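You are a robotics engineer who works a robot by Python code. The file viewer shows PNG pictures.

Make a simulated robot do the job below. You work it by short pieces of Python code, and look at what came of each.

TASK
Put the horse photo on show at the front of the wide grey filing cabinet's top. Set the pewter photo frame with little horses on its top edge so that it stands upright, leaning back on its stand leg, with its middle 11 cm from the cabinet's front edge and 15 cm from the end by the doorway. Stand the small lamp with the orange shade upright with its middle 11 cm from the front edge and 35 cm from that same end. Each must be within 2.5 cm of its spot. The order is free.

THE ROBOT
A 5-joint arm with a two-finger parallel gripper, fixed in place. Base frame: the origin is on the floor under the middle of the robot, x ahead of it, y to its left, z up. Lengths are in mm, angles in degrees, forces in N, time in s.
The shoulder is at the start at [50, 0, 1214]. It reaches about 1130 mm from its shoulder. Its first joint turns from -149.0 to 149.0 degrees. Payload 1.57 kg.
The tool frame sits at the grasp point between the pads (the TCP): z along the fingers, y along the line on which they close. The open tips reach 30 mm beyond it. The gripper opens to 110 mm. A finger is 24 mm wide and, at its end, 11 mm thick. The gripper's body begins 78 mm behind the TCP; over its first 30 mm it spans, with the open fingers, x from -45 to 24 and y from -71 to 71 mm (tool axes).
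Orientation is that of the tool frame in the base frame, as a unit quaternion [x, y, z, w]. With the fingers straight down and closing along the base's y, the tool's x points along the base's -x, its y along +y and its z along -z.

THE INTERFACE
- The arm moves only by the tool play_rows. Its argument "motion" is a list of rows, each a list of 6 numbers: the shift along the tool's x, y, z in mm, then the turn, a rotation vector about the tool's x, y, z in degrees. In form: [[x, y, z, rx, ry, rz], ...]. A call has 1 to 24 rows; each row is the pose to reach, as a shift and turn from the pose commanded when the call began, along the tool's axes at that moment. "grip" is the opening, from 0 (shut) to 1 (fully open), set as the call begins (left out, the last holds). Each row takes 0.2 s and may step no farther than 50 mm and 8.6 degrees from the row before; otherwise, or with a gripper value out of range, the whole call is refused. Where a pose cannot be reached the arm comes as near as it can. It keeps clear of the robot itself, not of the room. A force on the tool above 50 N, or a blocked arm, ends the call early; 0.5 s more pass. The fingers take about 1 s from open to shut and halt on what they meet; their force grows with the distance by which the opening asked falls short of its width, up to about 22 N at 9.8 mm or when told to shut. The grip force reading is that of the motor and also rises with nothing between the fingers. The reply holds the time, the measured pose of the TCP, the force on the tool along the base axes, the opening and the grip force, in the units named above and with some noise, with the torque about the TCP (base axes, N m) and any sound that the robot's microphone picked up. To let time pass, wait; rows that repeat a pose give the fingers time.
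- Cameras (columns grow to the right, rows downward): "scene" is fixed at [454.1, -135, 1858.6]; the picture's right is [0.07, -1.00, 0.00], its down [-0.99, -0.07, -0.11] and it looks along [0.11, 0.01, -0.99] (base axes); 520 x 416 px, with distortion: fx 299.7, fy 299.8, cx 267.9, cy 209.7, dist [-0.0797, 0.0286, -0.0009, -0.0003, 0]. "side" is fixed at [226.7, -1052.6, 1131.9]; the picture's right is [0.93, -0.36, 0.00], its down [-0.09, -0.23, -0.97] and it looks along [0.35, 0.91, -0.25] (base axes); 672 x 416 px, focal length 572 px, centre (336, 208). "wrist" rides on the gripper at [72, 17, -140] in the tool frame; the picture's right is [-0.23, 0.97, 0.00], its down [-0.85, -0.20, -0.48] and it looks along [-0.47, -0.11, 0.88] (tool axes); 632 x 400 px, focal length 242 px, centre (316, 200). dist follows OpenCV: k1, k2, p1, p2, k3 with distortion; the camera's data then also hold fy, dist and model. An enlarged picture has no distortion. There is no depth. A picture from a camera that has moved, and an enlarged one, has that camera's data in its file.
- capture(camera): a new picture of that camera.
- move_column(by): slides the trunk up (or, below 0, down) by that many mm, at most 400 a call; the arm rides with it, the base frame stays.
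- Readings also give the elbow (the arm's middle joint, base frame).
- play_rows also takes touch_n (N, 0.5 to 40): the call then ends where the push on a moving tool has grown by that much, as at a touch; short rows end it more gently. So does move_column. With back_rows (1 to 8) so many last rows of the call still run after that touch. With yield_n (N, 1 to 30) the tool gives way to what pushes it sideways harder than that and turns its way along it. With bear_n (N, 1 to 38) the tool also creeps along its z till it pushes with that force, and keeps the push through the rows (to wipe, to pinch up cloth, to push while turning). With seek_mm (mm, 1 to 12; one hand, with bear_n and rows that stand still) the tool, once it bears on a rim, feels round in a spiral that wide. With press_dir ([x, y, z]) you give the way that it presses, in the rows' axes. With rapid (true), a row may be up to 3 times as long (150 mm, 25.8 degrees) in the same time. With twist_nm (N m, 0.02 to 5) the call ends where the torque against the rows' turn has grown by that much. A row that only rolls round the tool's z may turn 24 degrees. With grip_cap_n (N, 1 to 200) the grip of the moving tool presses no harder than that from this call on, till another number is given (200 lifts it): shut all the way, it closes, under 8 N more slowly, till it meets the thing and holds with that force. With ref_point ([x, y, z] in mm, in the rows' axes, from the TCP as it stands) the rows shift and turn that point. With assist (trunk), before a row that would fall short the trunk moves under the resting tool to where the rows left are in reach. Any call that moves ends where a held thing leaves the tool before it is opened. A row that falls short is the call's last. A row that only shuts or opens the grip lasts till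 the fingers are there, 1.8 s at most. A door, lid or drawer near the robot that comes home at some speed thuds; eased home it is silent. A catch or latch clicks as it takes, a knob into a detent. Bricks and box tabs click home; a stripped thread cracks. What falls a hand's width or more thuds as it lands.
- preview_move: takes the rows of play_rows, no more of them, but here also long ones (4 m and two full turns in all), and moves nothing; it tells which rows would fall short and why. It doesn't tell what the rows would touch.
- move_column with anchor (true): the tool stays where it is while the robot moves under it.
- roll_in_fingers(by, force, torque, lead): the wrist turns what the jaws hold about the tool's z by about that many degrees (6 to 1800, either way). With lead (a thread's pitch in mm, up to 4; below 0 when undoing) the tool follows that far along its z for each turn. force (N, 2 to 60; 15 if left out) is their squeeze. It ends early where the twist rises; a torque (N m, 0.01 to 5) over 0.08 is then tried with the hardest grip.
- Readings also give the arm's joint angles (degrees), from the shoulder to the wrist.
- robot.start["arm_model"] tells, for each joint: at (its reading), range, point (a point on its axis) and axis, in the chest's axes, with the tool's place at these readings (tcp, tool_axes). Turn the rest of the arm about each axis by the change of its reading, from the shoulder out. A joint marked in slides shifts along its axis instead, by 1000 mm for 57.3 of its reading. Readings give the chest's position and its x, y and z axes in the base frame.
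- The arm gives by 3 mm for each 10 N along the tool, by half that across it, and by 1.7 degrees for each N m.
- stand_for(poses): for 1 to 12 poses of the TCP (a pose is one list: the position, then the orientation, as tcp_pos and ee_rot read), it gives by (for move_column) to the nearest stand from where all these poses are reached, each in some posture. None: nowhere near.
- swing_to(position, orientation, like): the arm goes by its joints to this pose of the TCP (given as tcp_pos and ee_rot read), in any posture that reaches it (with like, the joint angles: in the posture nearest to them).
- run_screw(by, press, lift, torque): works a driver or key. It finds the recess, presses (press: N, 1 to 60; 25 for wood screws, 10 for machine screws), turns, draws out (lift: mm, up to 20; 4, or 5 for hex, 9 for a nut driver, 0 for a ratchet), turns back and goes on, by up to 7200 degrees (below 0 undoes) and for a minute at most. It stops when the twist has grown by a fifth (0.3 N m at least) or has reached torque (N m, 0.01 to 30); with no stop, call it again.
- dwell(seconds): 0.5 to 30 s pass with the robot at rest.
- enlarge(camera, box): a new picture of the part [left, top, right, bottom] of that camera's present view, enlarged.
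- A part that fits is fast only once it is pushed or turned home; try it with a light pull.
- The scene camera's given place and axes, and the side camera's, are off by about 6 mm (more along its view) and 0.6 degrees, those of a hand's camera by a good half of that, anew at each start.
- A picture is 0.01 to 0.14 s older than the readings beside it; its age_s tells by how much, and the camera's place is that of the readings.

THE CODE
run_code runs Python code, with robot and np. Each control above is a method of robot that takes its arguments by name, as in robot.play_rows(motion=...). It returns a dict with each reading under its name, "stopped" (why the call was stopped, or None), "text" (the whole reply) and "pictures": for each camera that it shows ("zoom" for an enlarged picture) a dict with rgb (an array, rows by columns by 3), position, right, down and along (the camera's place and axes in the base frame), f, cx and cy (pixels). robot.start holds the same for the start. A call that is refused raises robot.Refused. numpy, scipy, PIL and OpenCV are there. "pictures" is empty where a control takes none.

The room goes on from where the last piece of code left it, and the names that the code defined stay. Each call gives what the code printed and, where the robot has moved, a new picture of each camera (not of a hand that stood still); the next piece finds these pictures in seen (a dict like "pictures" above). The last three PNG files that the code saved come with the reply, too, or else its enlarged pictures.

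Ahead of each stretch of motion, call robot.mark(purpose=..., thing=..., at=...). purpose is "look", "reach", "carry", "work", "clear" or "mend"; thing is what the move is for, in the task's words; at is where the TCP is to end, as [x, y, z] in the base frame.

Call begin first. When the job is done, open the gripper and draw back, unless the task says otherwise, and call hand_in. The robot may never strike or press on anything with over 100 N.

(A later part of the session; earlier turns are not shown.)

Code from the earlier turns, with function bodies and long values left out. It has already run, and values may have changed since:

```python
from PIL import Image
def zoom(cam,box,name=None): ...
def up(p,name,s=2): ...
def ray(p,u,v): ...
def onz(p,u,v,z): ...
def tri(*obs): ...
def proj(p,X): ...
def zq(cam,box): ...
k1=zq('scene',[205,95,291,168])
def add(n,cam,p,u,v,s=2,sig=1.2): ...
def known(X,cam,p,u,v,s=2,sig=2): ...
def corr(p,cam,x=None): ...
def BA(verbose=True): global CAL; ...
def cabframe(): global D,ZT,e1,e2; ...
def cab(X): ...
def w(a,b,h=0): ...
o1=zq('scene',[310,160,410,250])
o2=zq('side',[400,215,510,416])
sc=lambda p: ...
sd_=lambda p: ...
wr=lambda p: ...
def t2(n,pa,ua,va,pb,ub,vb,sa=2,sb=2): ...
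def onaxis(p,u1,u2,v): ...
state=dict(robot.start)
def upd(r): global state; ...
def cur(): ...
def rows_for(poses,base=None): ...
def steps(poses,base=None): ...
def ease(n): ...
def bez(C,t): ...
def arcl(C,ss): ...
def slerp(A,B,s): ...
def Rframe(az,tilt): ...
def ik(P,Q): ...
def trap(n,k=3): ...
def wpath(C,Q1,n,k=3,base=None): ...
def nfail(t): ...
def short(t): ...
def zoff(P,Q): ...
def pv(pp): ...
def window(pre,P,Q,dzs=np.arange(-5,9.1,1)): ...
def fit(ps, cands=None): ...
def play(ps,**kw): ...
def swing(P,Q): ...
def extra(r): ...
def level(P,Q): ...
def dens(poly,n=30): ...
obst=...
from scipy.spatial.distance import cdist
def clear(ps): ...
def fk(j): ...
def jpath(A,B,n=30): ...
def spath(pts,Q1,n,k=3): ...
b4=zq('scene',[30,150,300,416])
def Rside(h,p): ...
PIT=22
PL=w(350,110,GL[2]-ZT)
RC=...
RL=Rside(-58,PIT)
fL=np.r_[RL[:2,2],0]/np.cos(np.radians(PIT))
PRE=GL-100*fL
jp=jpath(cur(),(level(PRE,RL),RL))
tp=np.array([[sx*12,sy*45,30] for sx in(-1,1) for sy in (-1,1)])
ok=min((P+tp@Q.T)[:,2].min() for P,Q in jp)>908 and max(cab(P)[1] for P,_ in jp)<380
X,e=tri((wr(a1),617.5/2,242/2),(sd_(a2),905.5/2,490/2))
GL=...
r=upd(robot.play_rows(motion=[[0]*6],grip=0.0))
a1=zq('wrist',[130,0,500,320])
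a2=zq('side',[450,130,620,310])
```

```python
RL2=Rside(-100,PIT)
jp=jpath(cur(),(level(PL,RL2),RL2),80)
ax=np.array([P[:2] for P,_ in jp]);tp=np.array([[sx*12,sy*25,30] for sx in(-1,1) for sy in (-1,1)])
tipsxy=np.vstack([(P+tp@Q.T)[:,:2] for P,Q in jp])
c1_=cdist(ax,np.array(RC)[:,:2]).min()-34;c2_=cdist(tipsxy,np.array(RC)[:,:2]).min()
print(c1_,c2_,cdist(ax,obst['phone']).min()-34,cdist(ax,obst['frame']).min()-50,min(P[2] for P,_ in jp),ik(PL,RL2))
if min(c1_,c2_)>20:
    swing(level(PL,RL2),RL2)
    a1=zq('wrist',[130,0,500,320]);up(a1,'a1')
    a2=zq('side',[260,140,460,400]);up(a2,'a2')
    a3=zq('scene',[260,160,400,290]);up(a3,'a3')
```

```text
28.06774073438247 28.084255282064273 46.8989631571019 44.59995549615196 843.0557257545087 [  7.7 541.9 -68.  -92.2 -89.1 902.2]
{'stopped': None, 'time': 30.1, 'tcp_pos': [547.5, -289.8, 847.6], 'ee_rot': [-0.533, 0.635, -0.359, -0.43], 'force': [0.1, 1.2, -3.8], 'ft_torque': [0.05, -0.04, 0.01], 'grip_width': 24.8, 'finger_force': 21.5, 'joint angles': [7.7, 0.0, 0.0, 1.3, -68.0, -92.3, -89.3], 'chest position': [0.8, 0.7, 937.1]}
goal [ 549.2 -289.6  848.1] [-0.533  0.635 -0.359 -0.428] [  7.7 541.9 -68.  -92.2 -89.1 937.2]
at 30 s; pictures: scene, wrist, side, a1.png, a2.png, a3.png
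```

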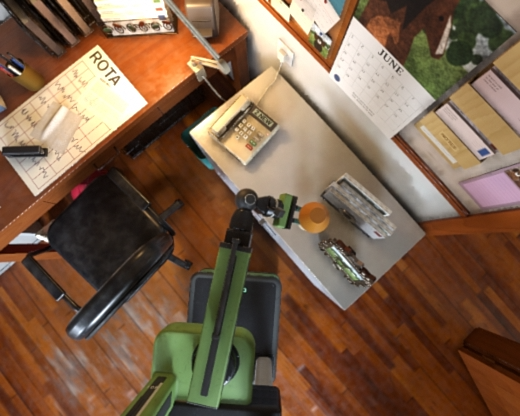

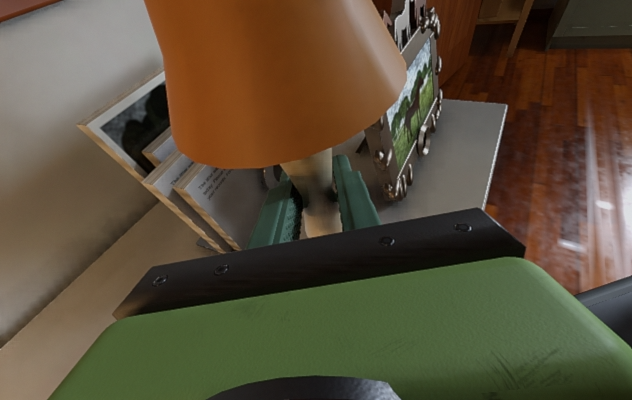

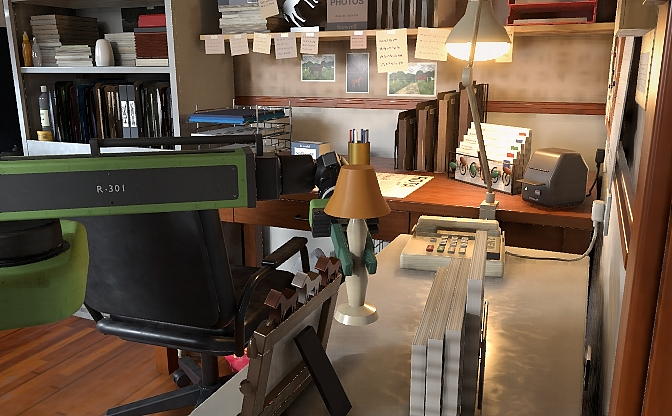

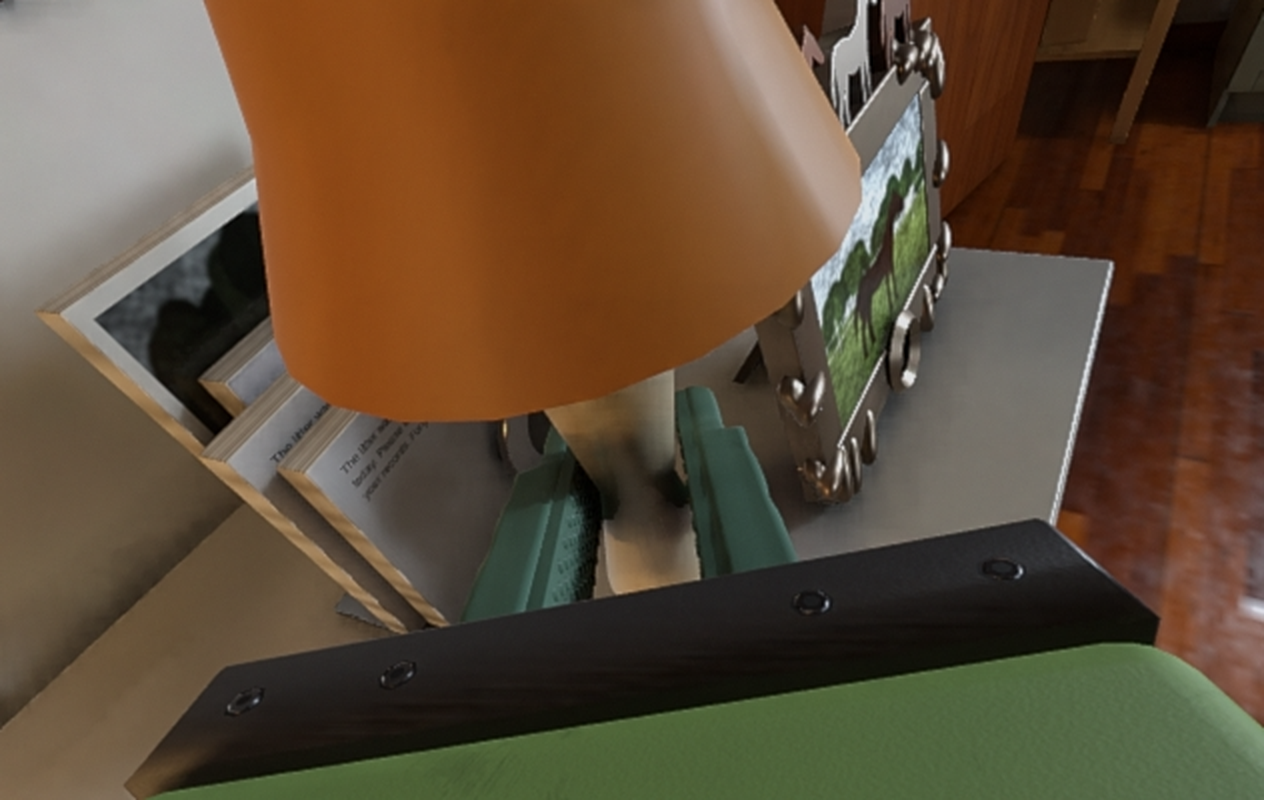

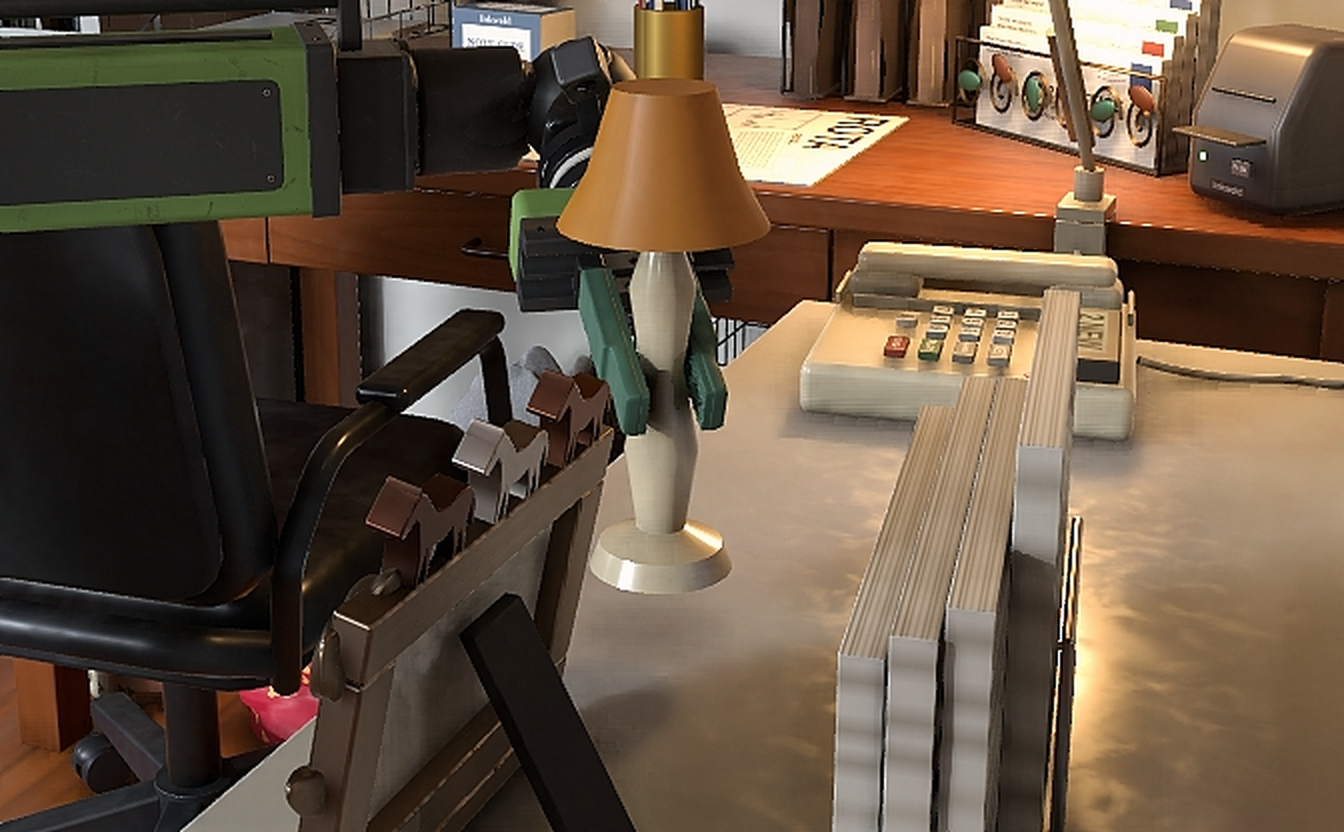

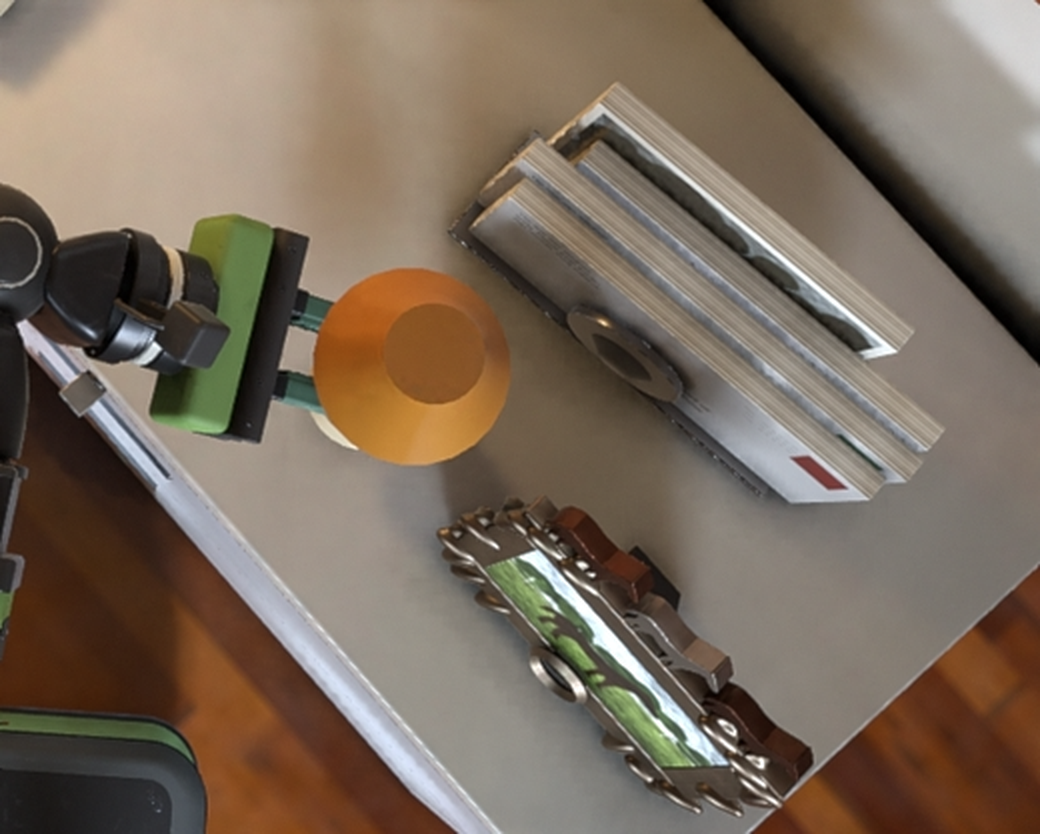

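```python
t2('lamp top',a3,435,353,a2,665,87)
extra(upd(robot.move_column(by=-36,touch_n=3)))
a2=zq('side',[260,140,460,400]);up(a2,'a2')
```

```text
lamp top [ 550.3 -289.7  984.7] [350.7 110.8 271.8] [0.2, 0.2]
{'stopped': 'the force on the tool changed by as much as was asked; the commanded pose is now the measured one', 'time': 33.2, 'tcp_pos': [548.7, -288.2, 812.8], 'ee_rot': [-0.532, 0.635, -0.359, -0.43], 'force': [0.8, -0.2, -0.2], 'ft_torque': [0.05, -0.06, 0.01], 'grip_width': 24.8, 'finger_force': 22.6, 'joint angles': [7.6, 0.0, 0.0, 1.3, -68.2, -92.4, -89.1], 'chest position': [-0.2, -0.4, 900.5]}
>> stopped: the force on the tool changed by as much as was asked; the commanded pose is now the measured one
at 33 s; pictures: scene, wrist, side, a2.png
```

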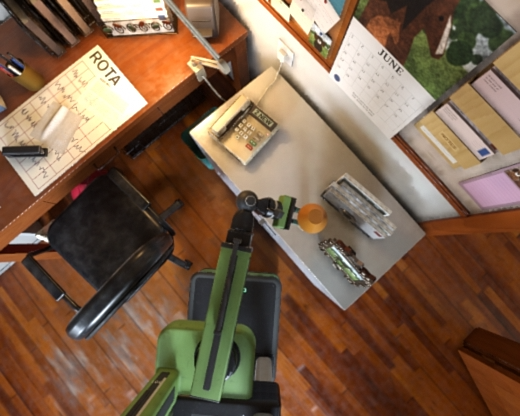

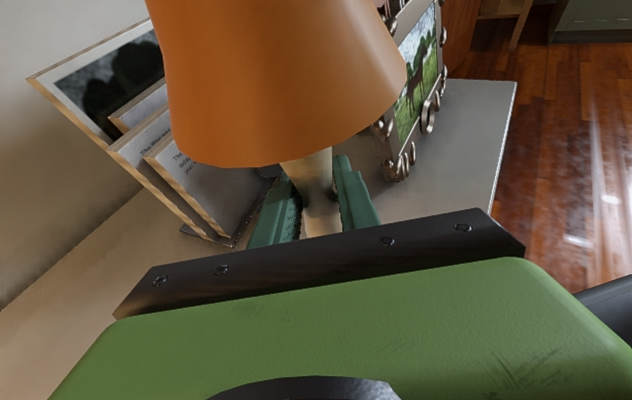

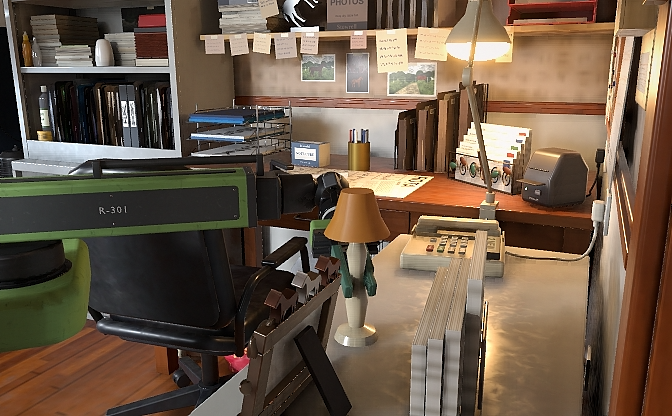

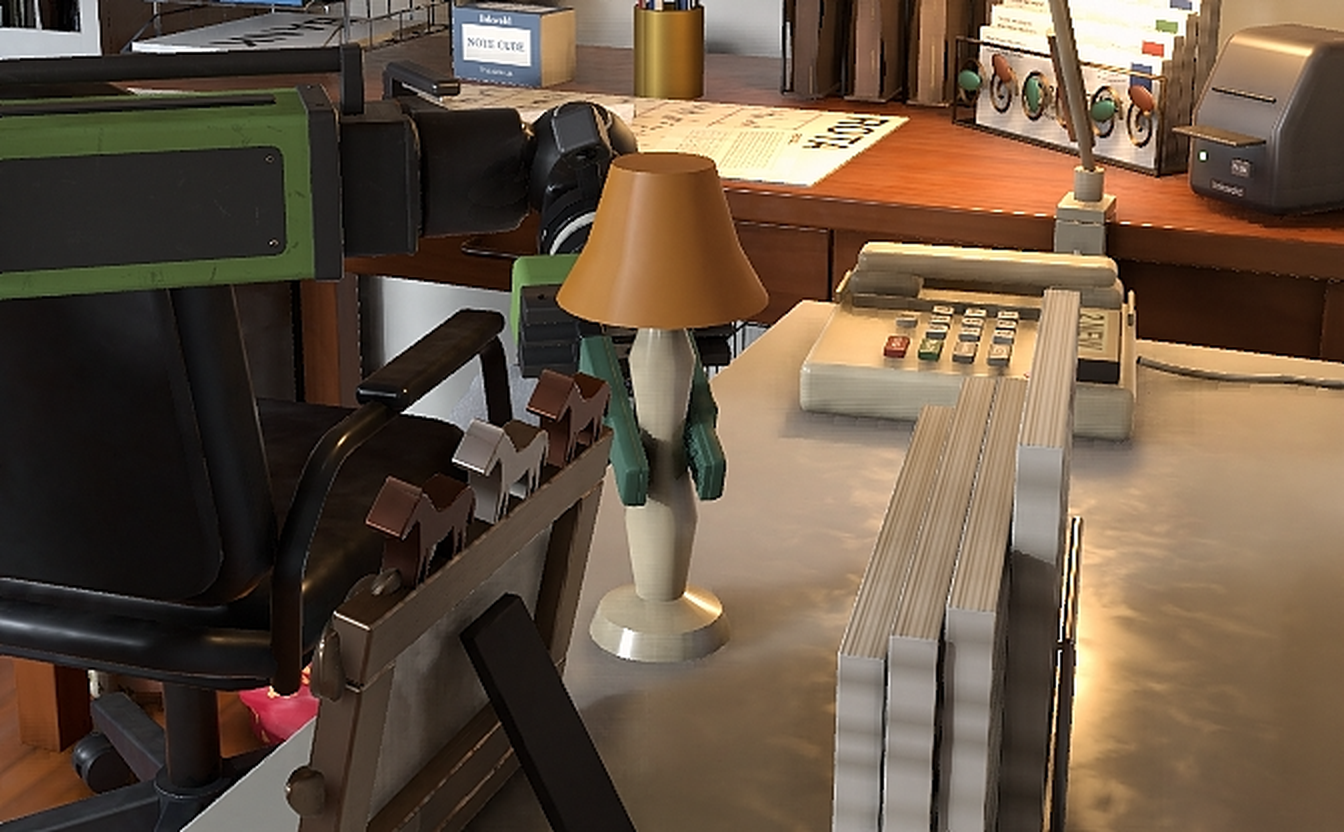

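```python
f2=np.r_[RL2[:2,2],0]/np.cos(np.radians(PIT));T,R=cur();BK=level(T-130*f2,RL2)
jp=jpath((T,R),(BK,RL2));print(ik(BK,RL2),'side deviation',max(abs((P-T)@R[:,1]) for P,_ in jp))
robot.mark(purpose='clear',thing='small lamp with the orange shade',at=[float(x) for x in BK])
r=upd(robot.play_rows(motion=[[0]*6],grip=0.75));extra(r)
if r['grip_width']>70: swing(level(BK,RL2),RL2)
a1=zq('wrist',[100,0,560,300]);up(a1,'a1')
a2=zq('side',[230,170,440,416]);up(a2,'a2')
a3=zq('scene',[260,180,420,320]);up(a3,'a3')
```

```text
[  -5.8  562.   -67.2 -104.7  -83.9  900.6] side deviation 3.5609594426191107
{'stopped': None, 'time': 33.9, 'tcp_pos': [548.5, -288.2, 812.7], 'ee_rot': [-0.531, 0.635, -0.359, -0.431], 'force': [-0.5, -0.9, 0.2], 'ft_torque': [0.01, -0.01, 0.0], 'grip_width': 82.8, 'finger_force': 0.0, 'joint angles': [7.6, 0.0, 0.0, 1.3, -68.1, -92.3, -89.1], 'chest position': [-0.2, -0.4, 900.5]}
>> mean force: [0.06, 0.12, 0.06]
>> joints allow a turn about the tool's z of: [260.0, -80.0]
{'stopped': None, 'time': 35.2, 'tcp_pos': [571.8, -160.4, 812.3], 'ee_rot': [-0.533, 0.635, -0.359, -0.429], 'force': [-0.6, -0.5, 0.3], 'ft_torque': [0.02, 0.0, -0.02], 'grip_width': 82.8, 'finger_force': 0.1, 'joint angles': [-5.8, 0.0, 0.0, 2.4, -67.2, -104.7, -84.1], 'chest position': [-0.2, -0.4, 900.5]}
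goal [ 571.3 -160.2  811.5] [-0.533  0.635 -0.359 -0.428] [  -5.8  562.   -67.2 -104.7  -83.9  900.6]
at 35 s; pictures: scene, wrist, side, a1.png, a2.png, a3.png
```

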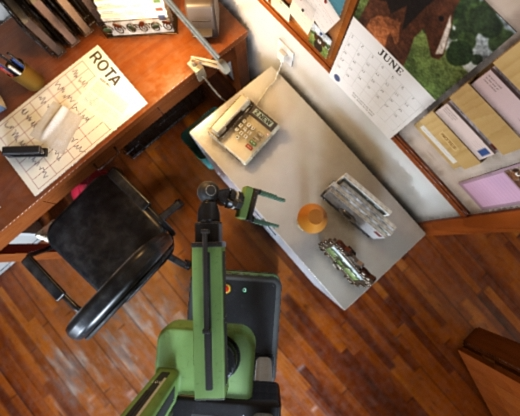

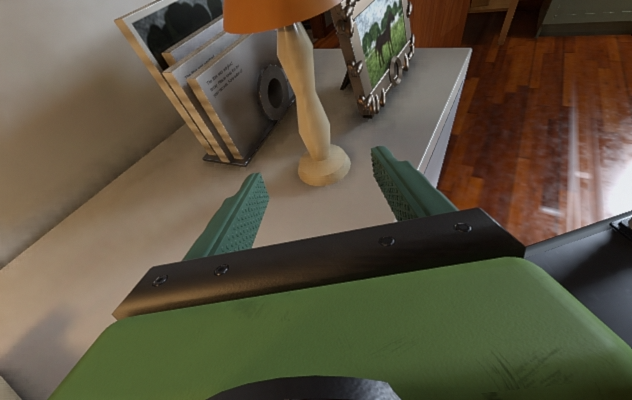

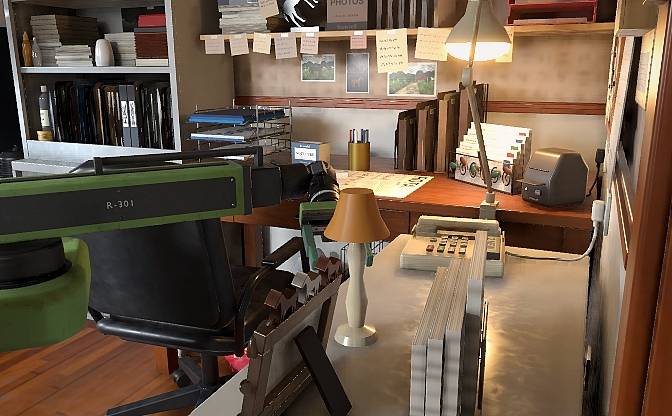

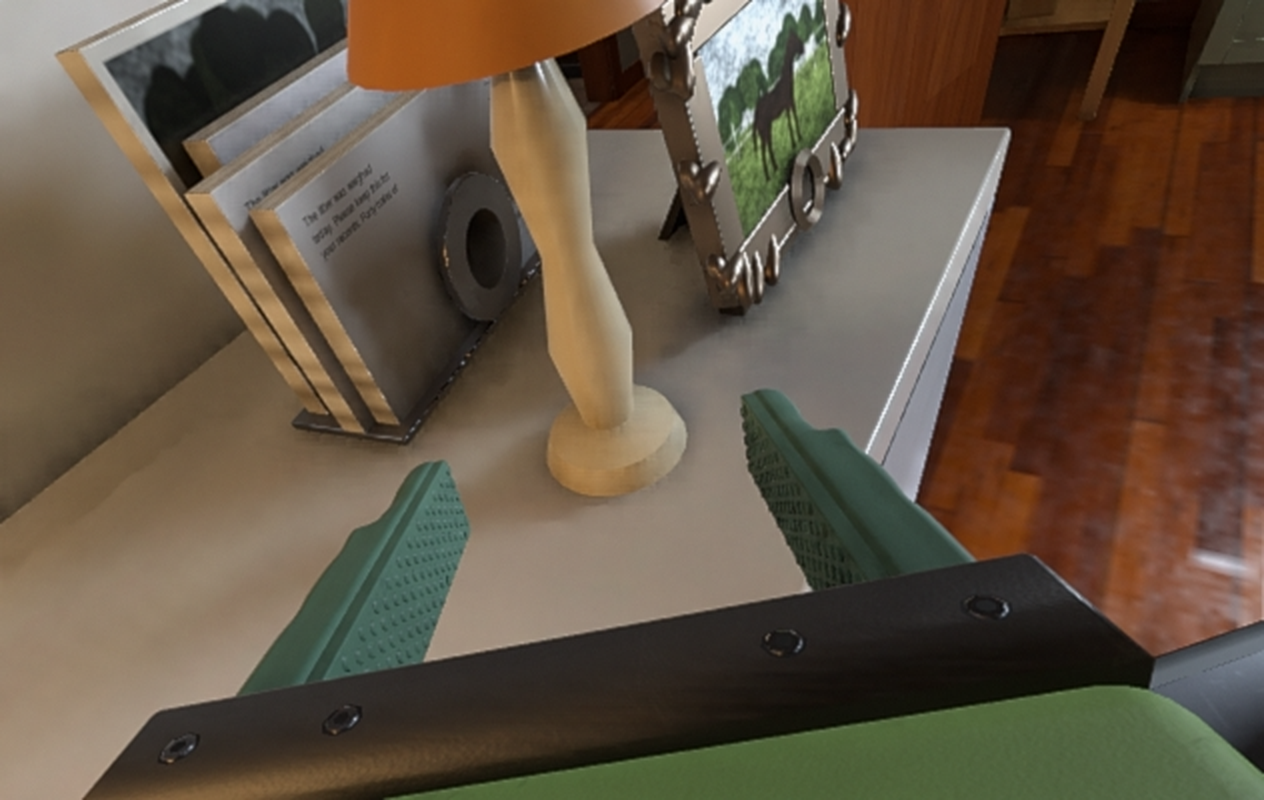

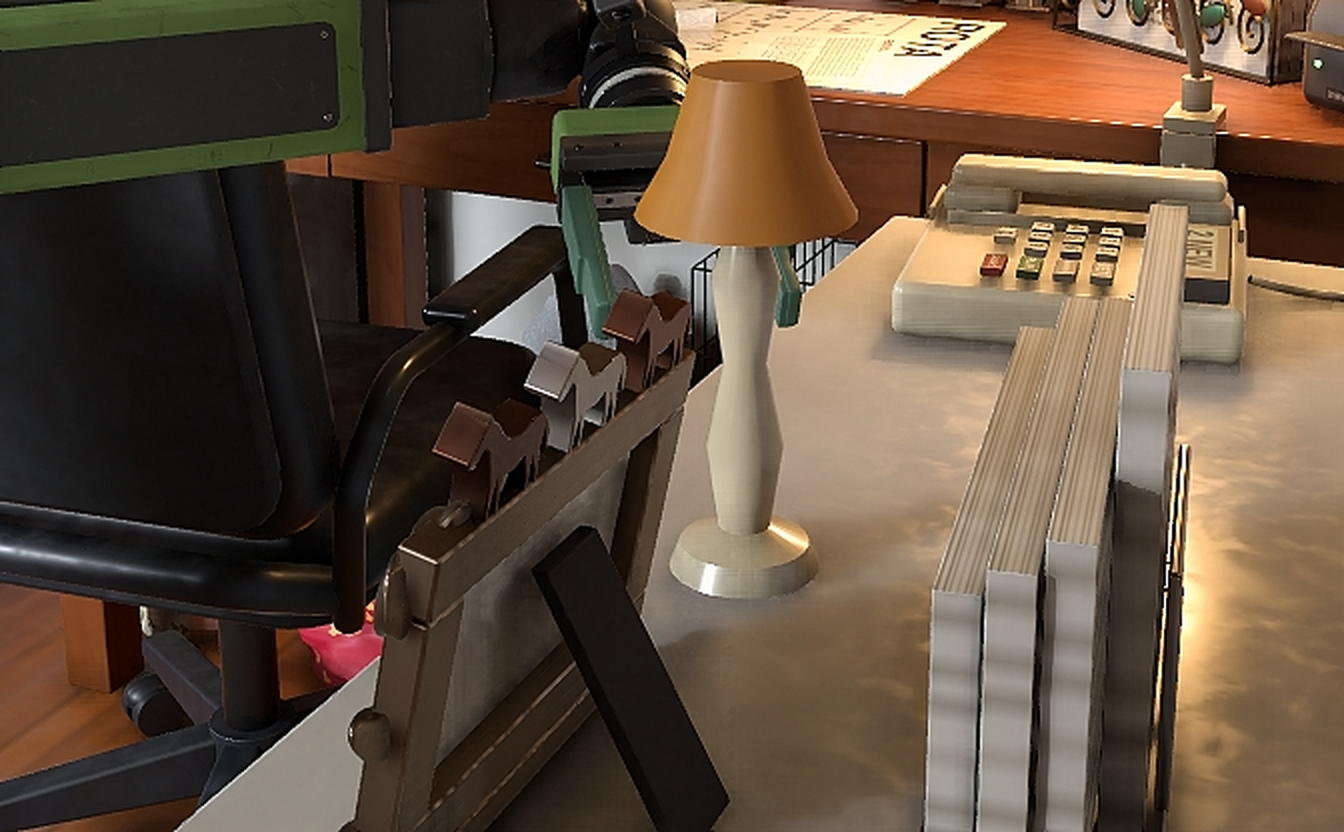

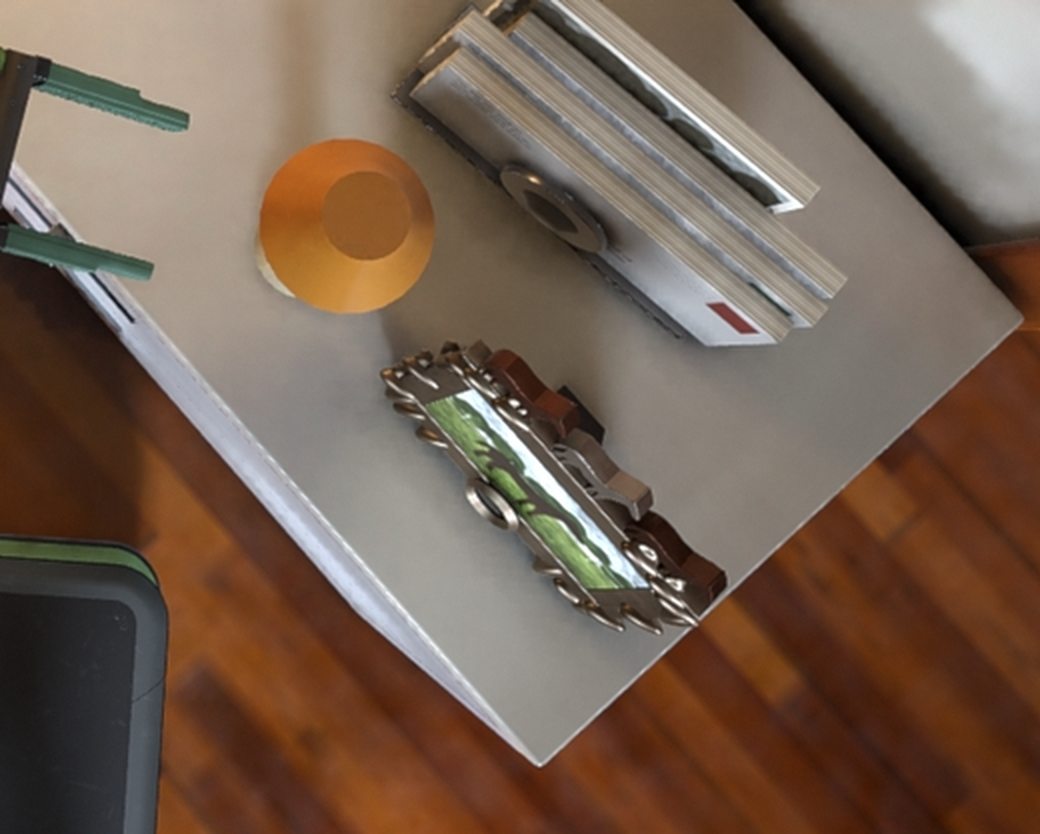

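```python
t2('lamp top',a3,367,215,a2,747,70)
print('corner',cab(onz(sc(a3),541/2,767/2,ZT)))
q=[cab(onz(sc(a3),uv[0]/2,uv[1]/2,z)) for uv,z in (((473,389),837.5),((651,587),837.5),((424,404),752.8),((586,590),752.8))]
print('photo centre',np.mean(q,0))
print('leg',cab(onz(sd_(a2),729/2,800/2,ZT)),cab(onz(sc(a3),565/2,384/2,ZT)),'foot',cab(onz(wr(a1),741/2,316/2,ZT)))
n1=zq('scene',[205,95,291,168]);n2=zq('scene',[310,160,410,250]);n3=zq('scene',[30,150,300,416])
Image.fromarray(np.vstack([np.hstack([k1['rgb'],o1['rgb'],b4['rgb']]),np.hstack([n1['rgb'],n2['rgb'],n3['rgb']])])).save('cmp.png')
```

```text
lamp top [ 549.6 -289.6  949.6] [350.3 110.3 236.7] [0.2, 0.2]
corner [0.3 0.4 0. ]
photo centre [151.225 101.975  82.25 ]
leg [173.1 175.3   0. ] [170.1 179.    0. ] foot [238.6  89.9   0. ]
at 35 s; pictures: cmp.png
```

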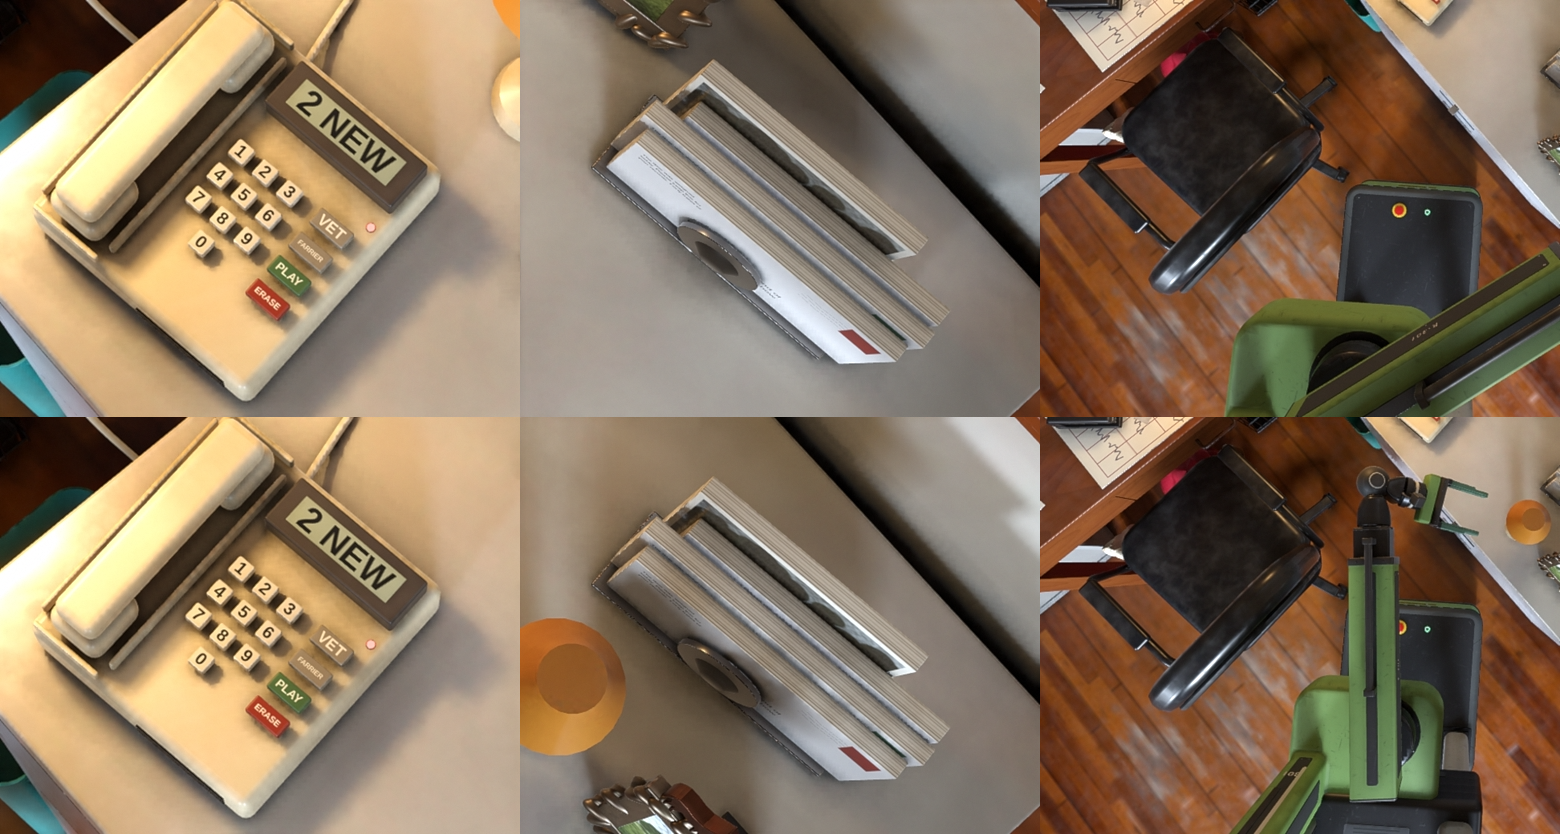

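Request:
hand_in()

```text
Handed in.
```

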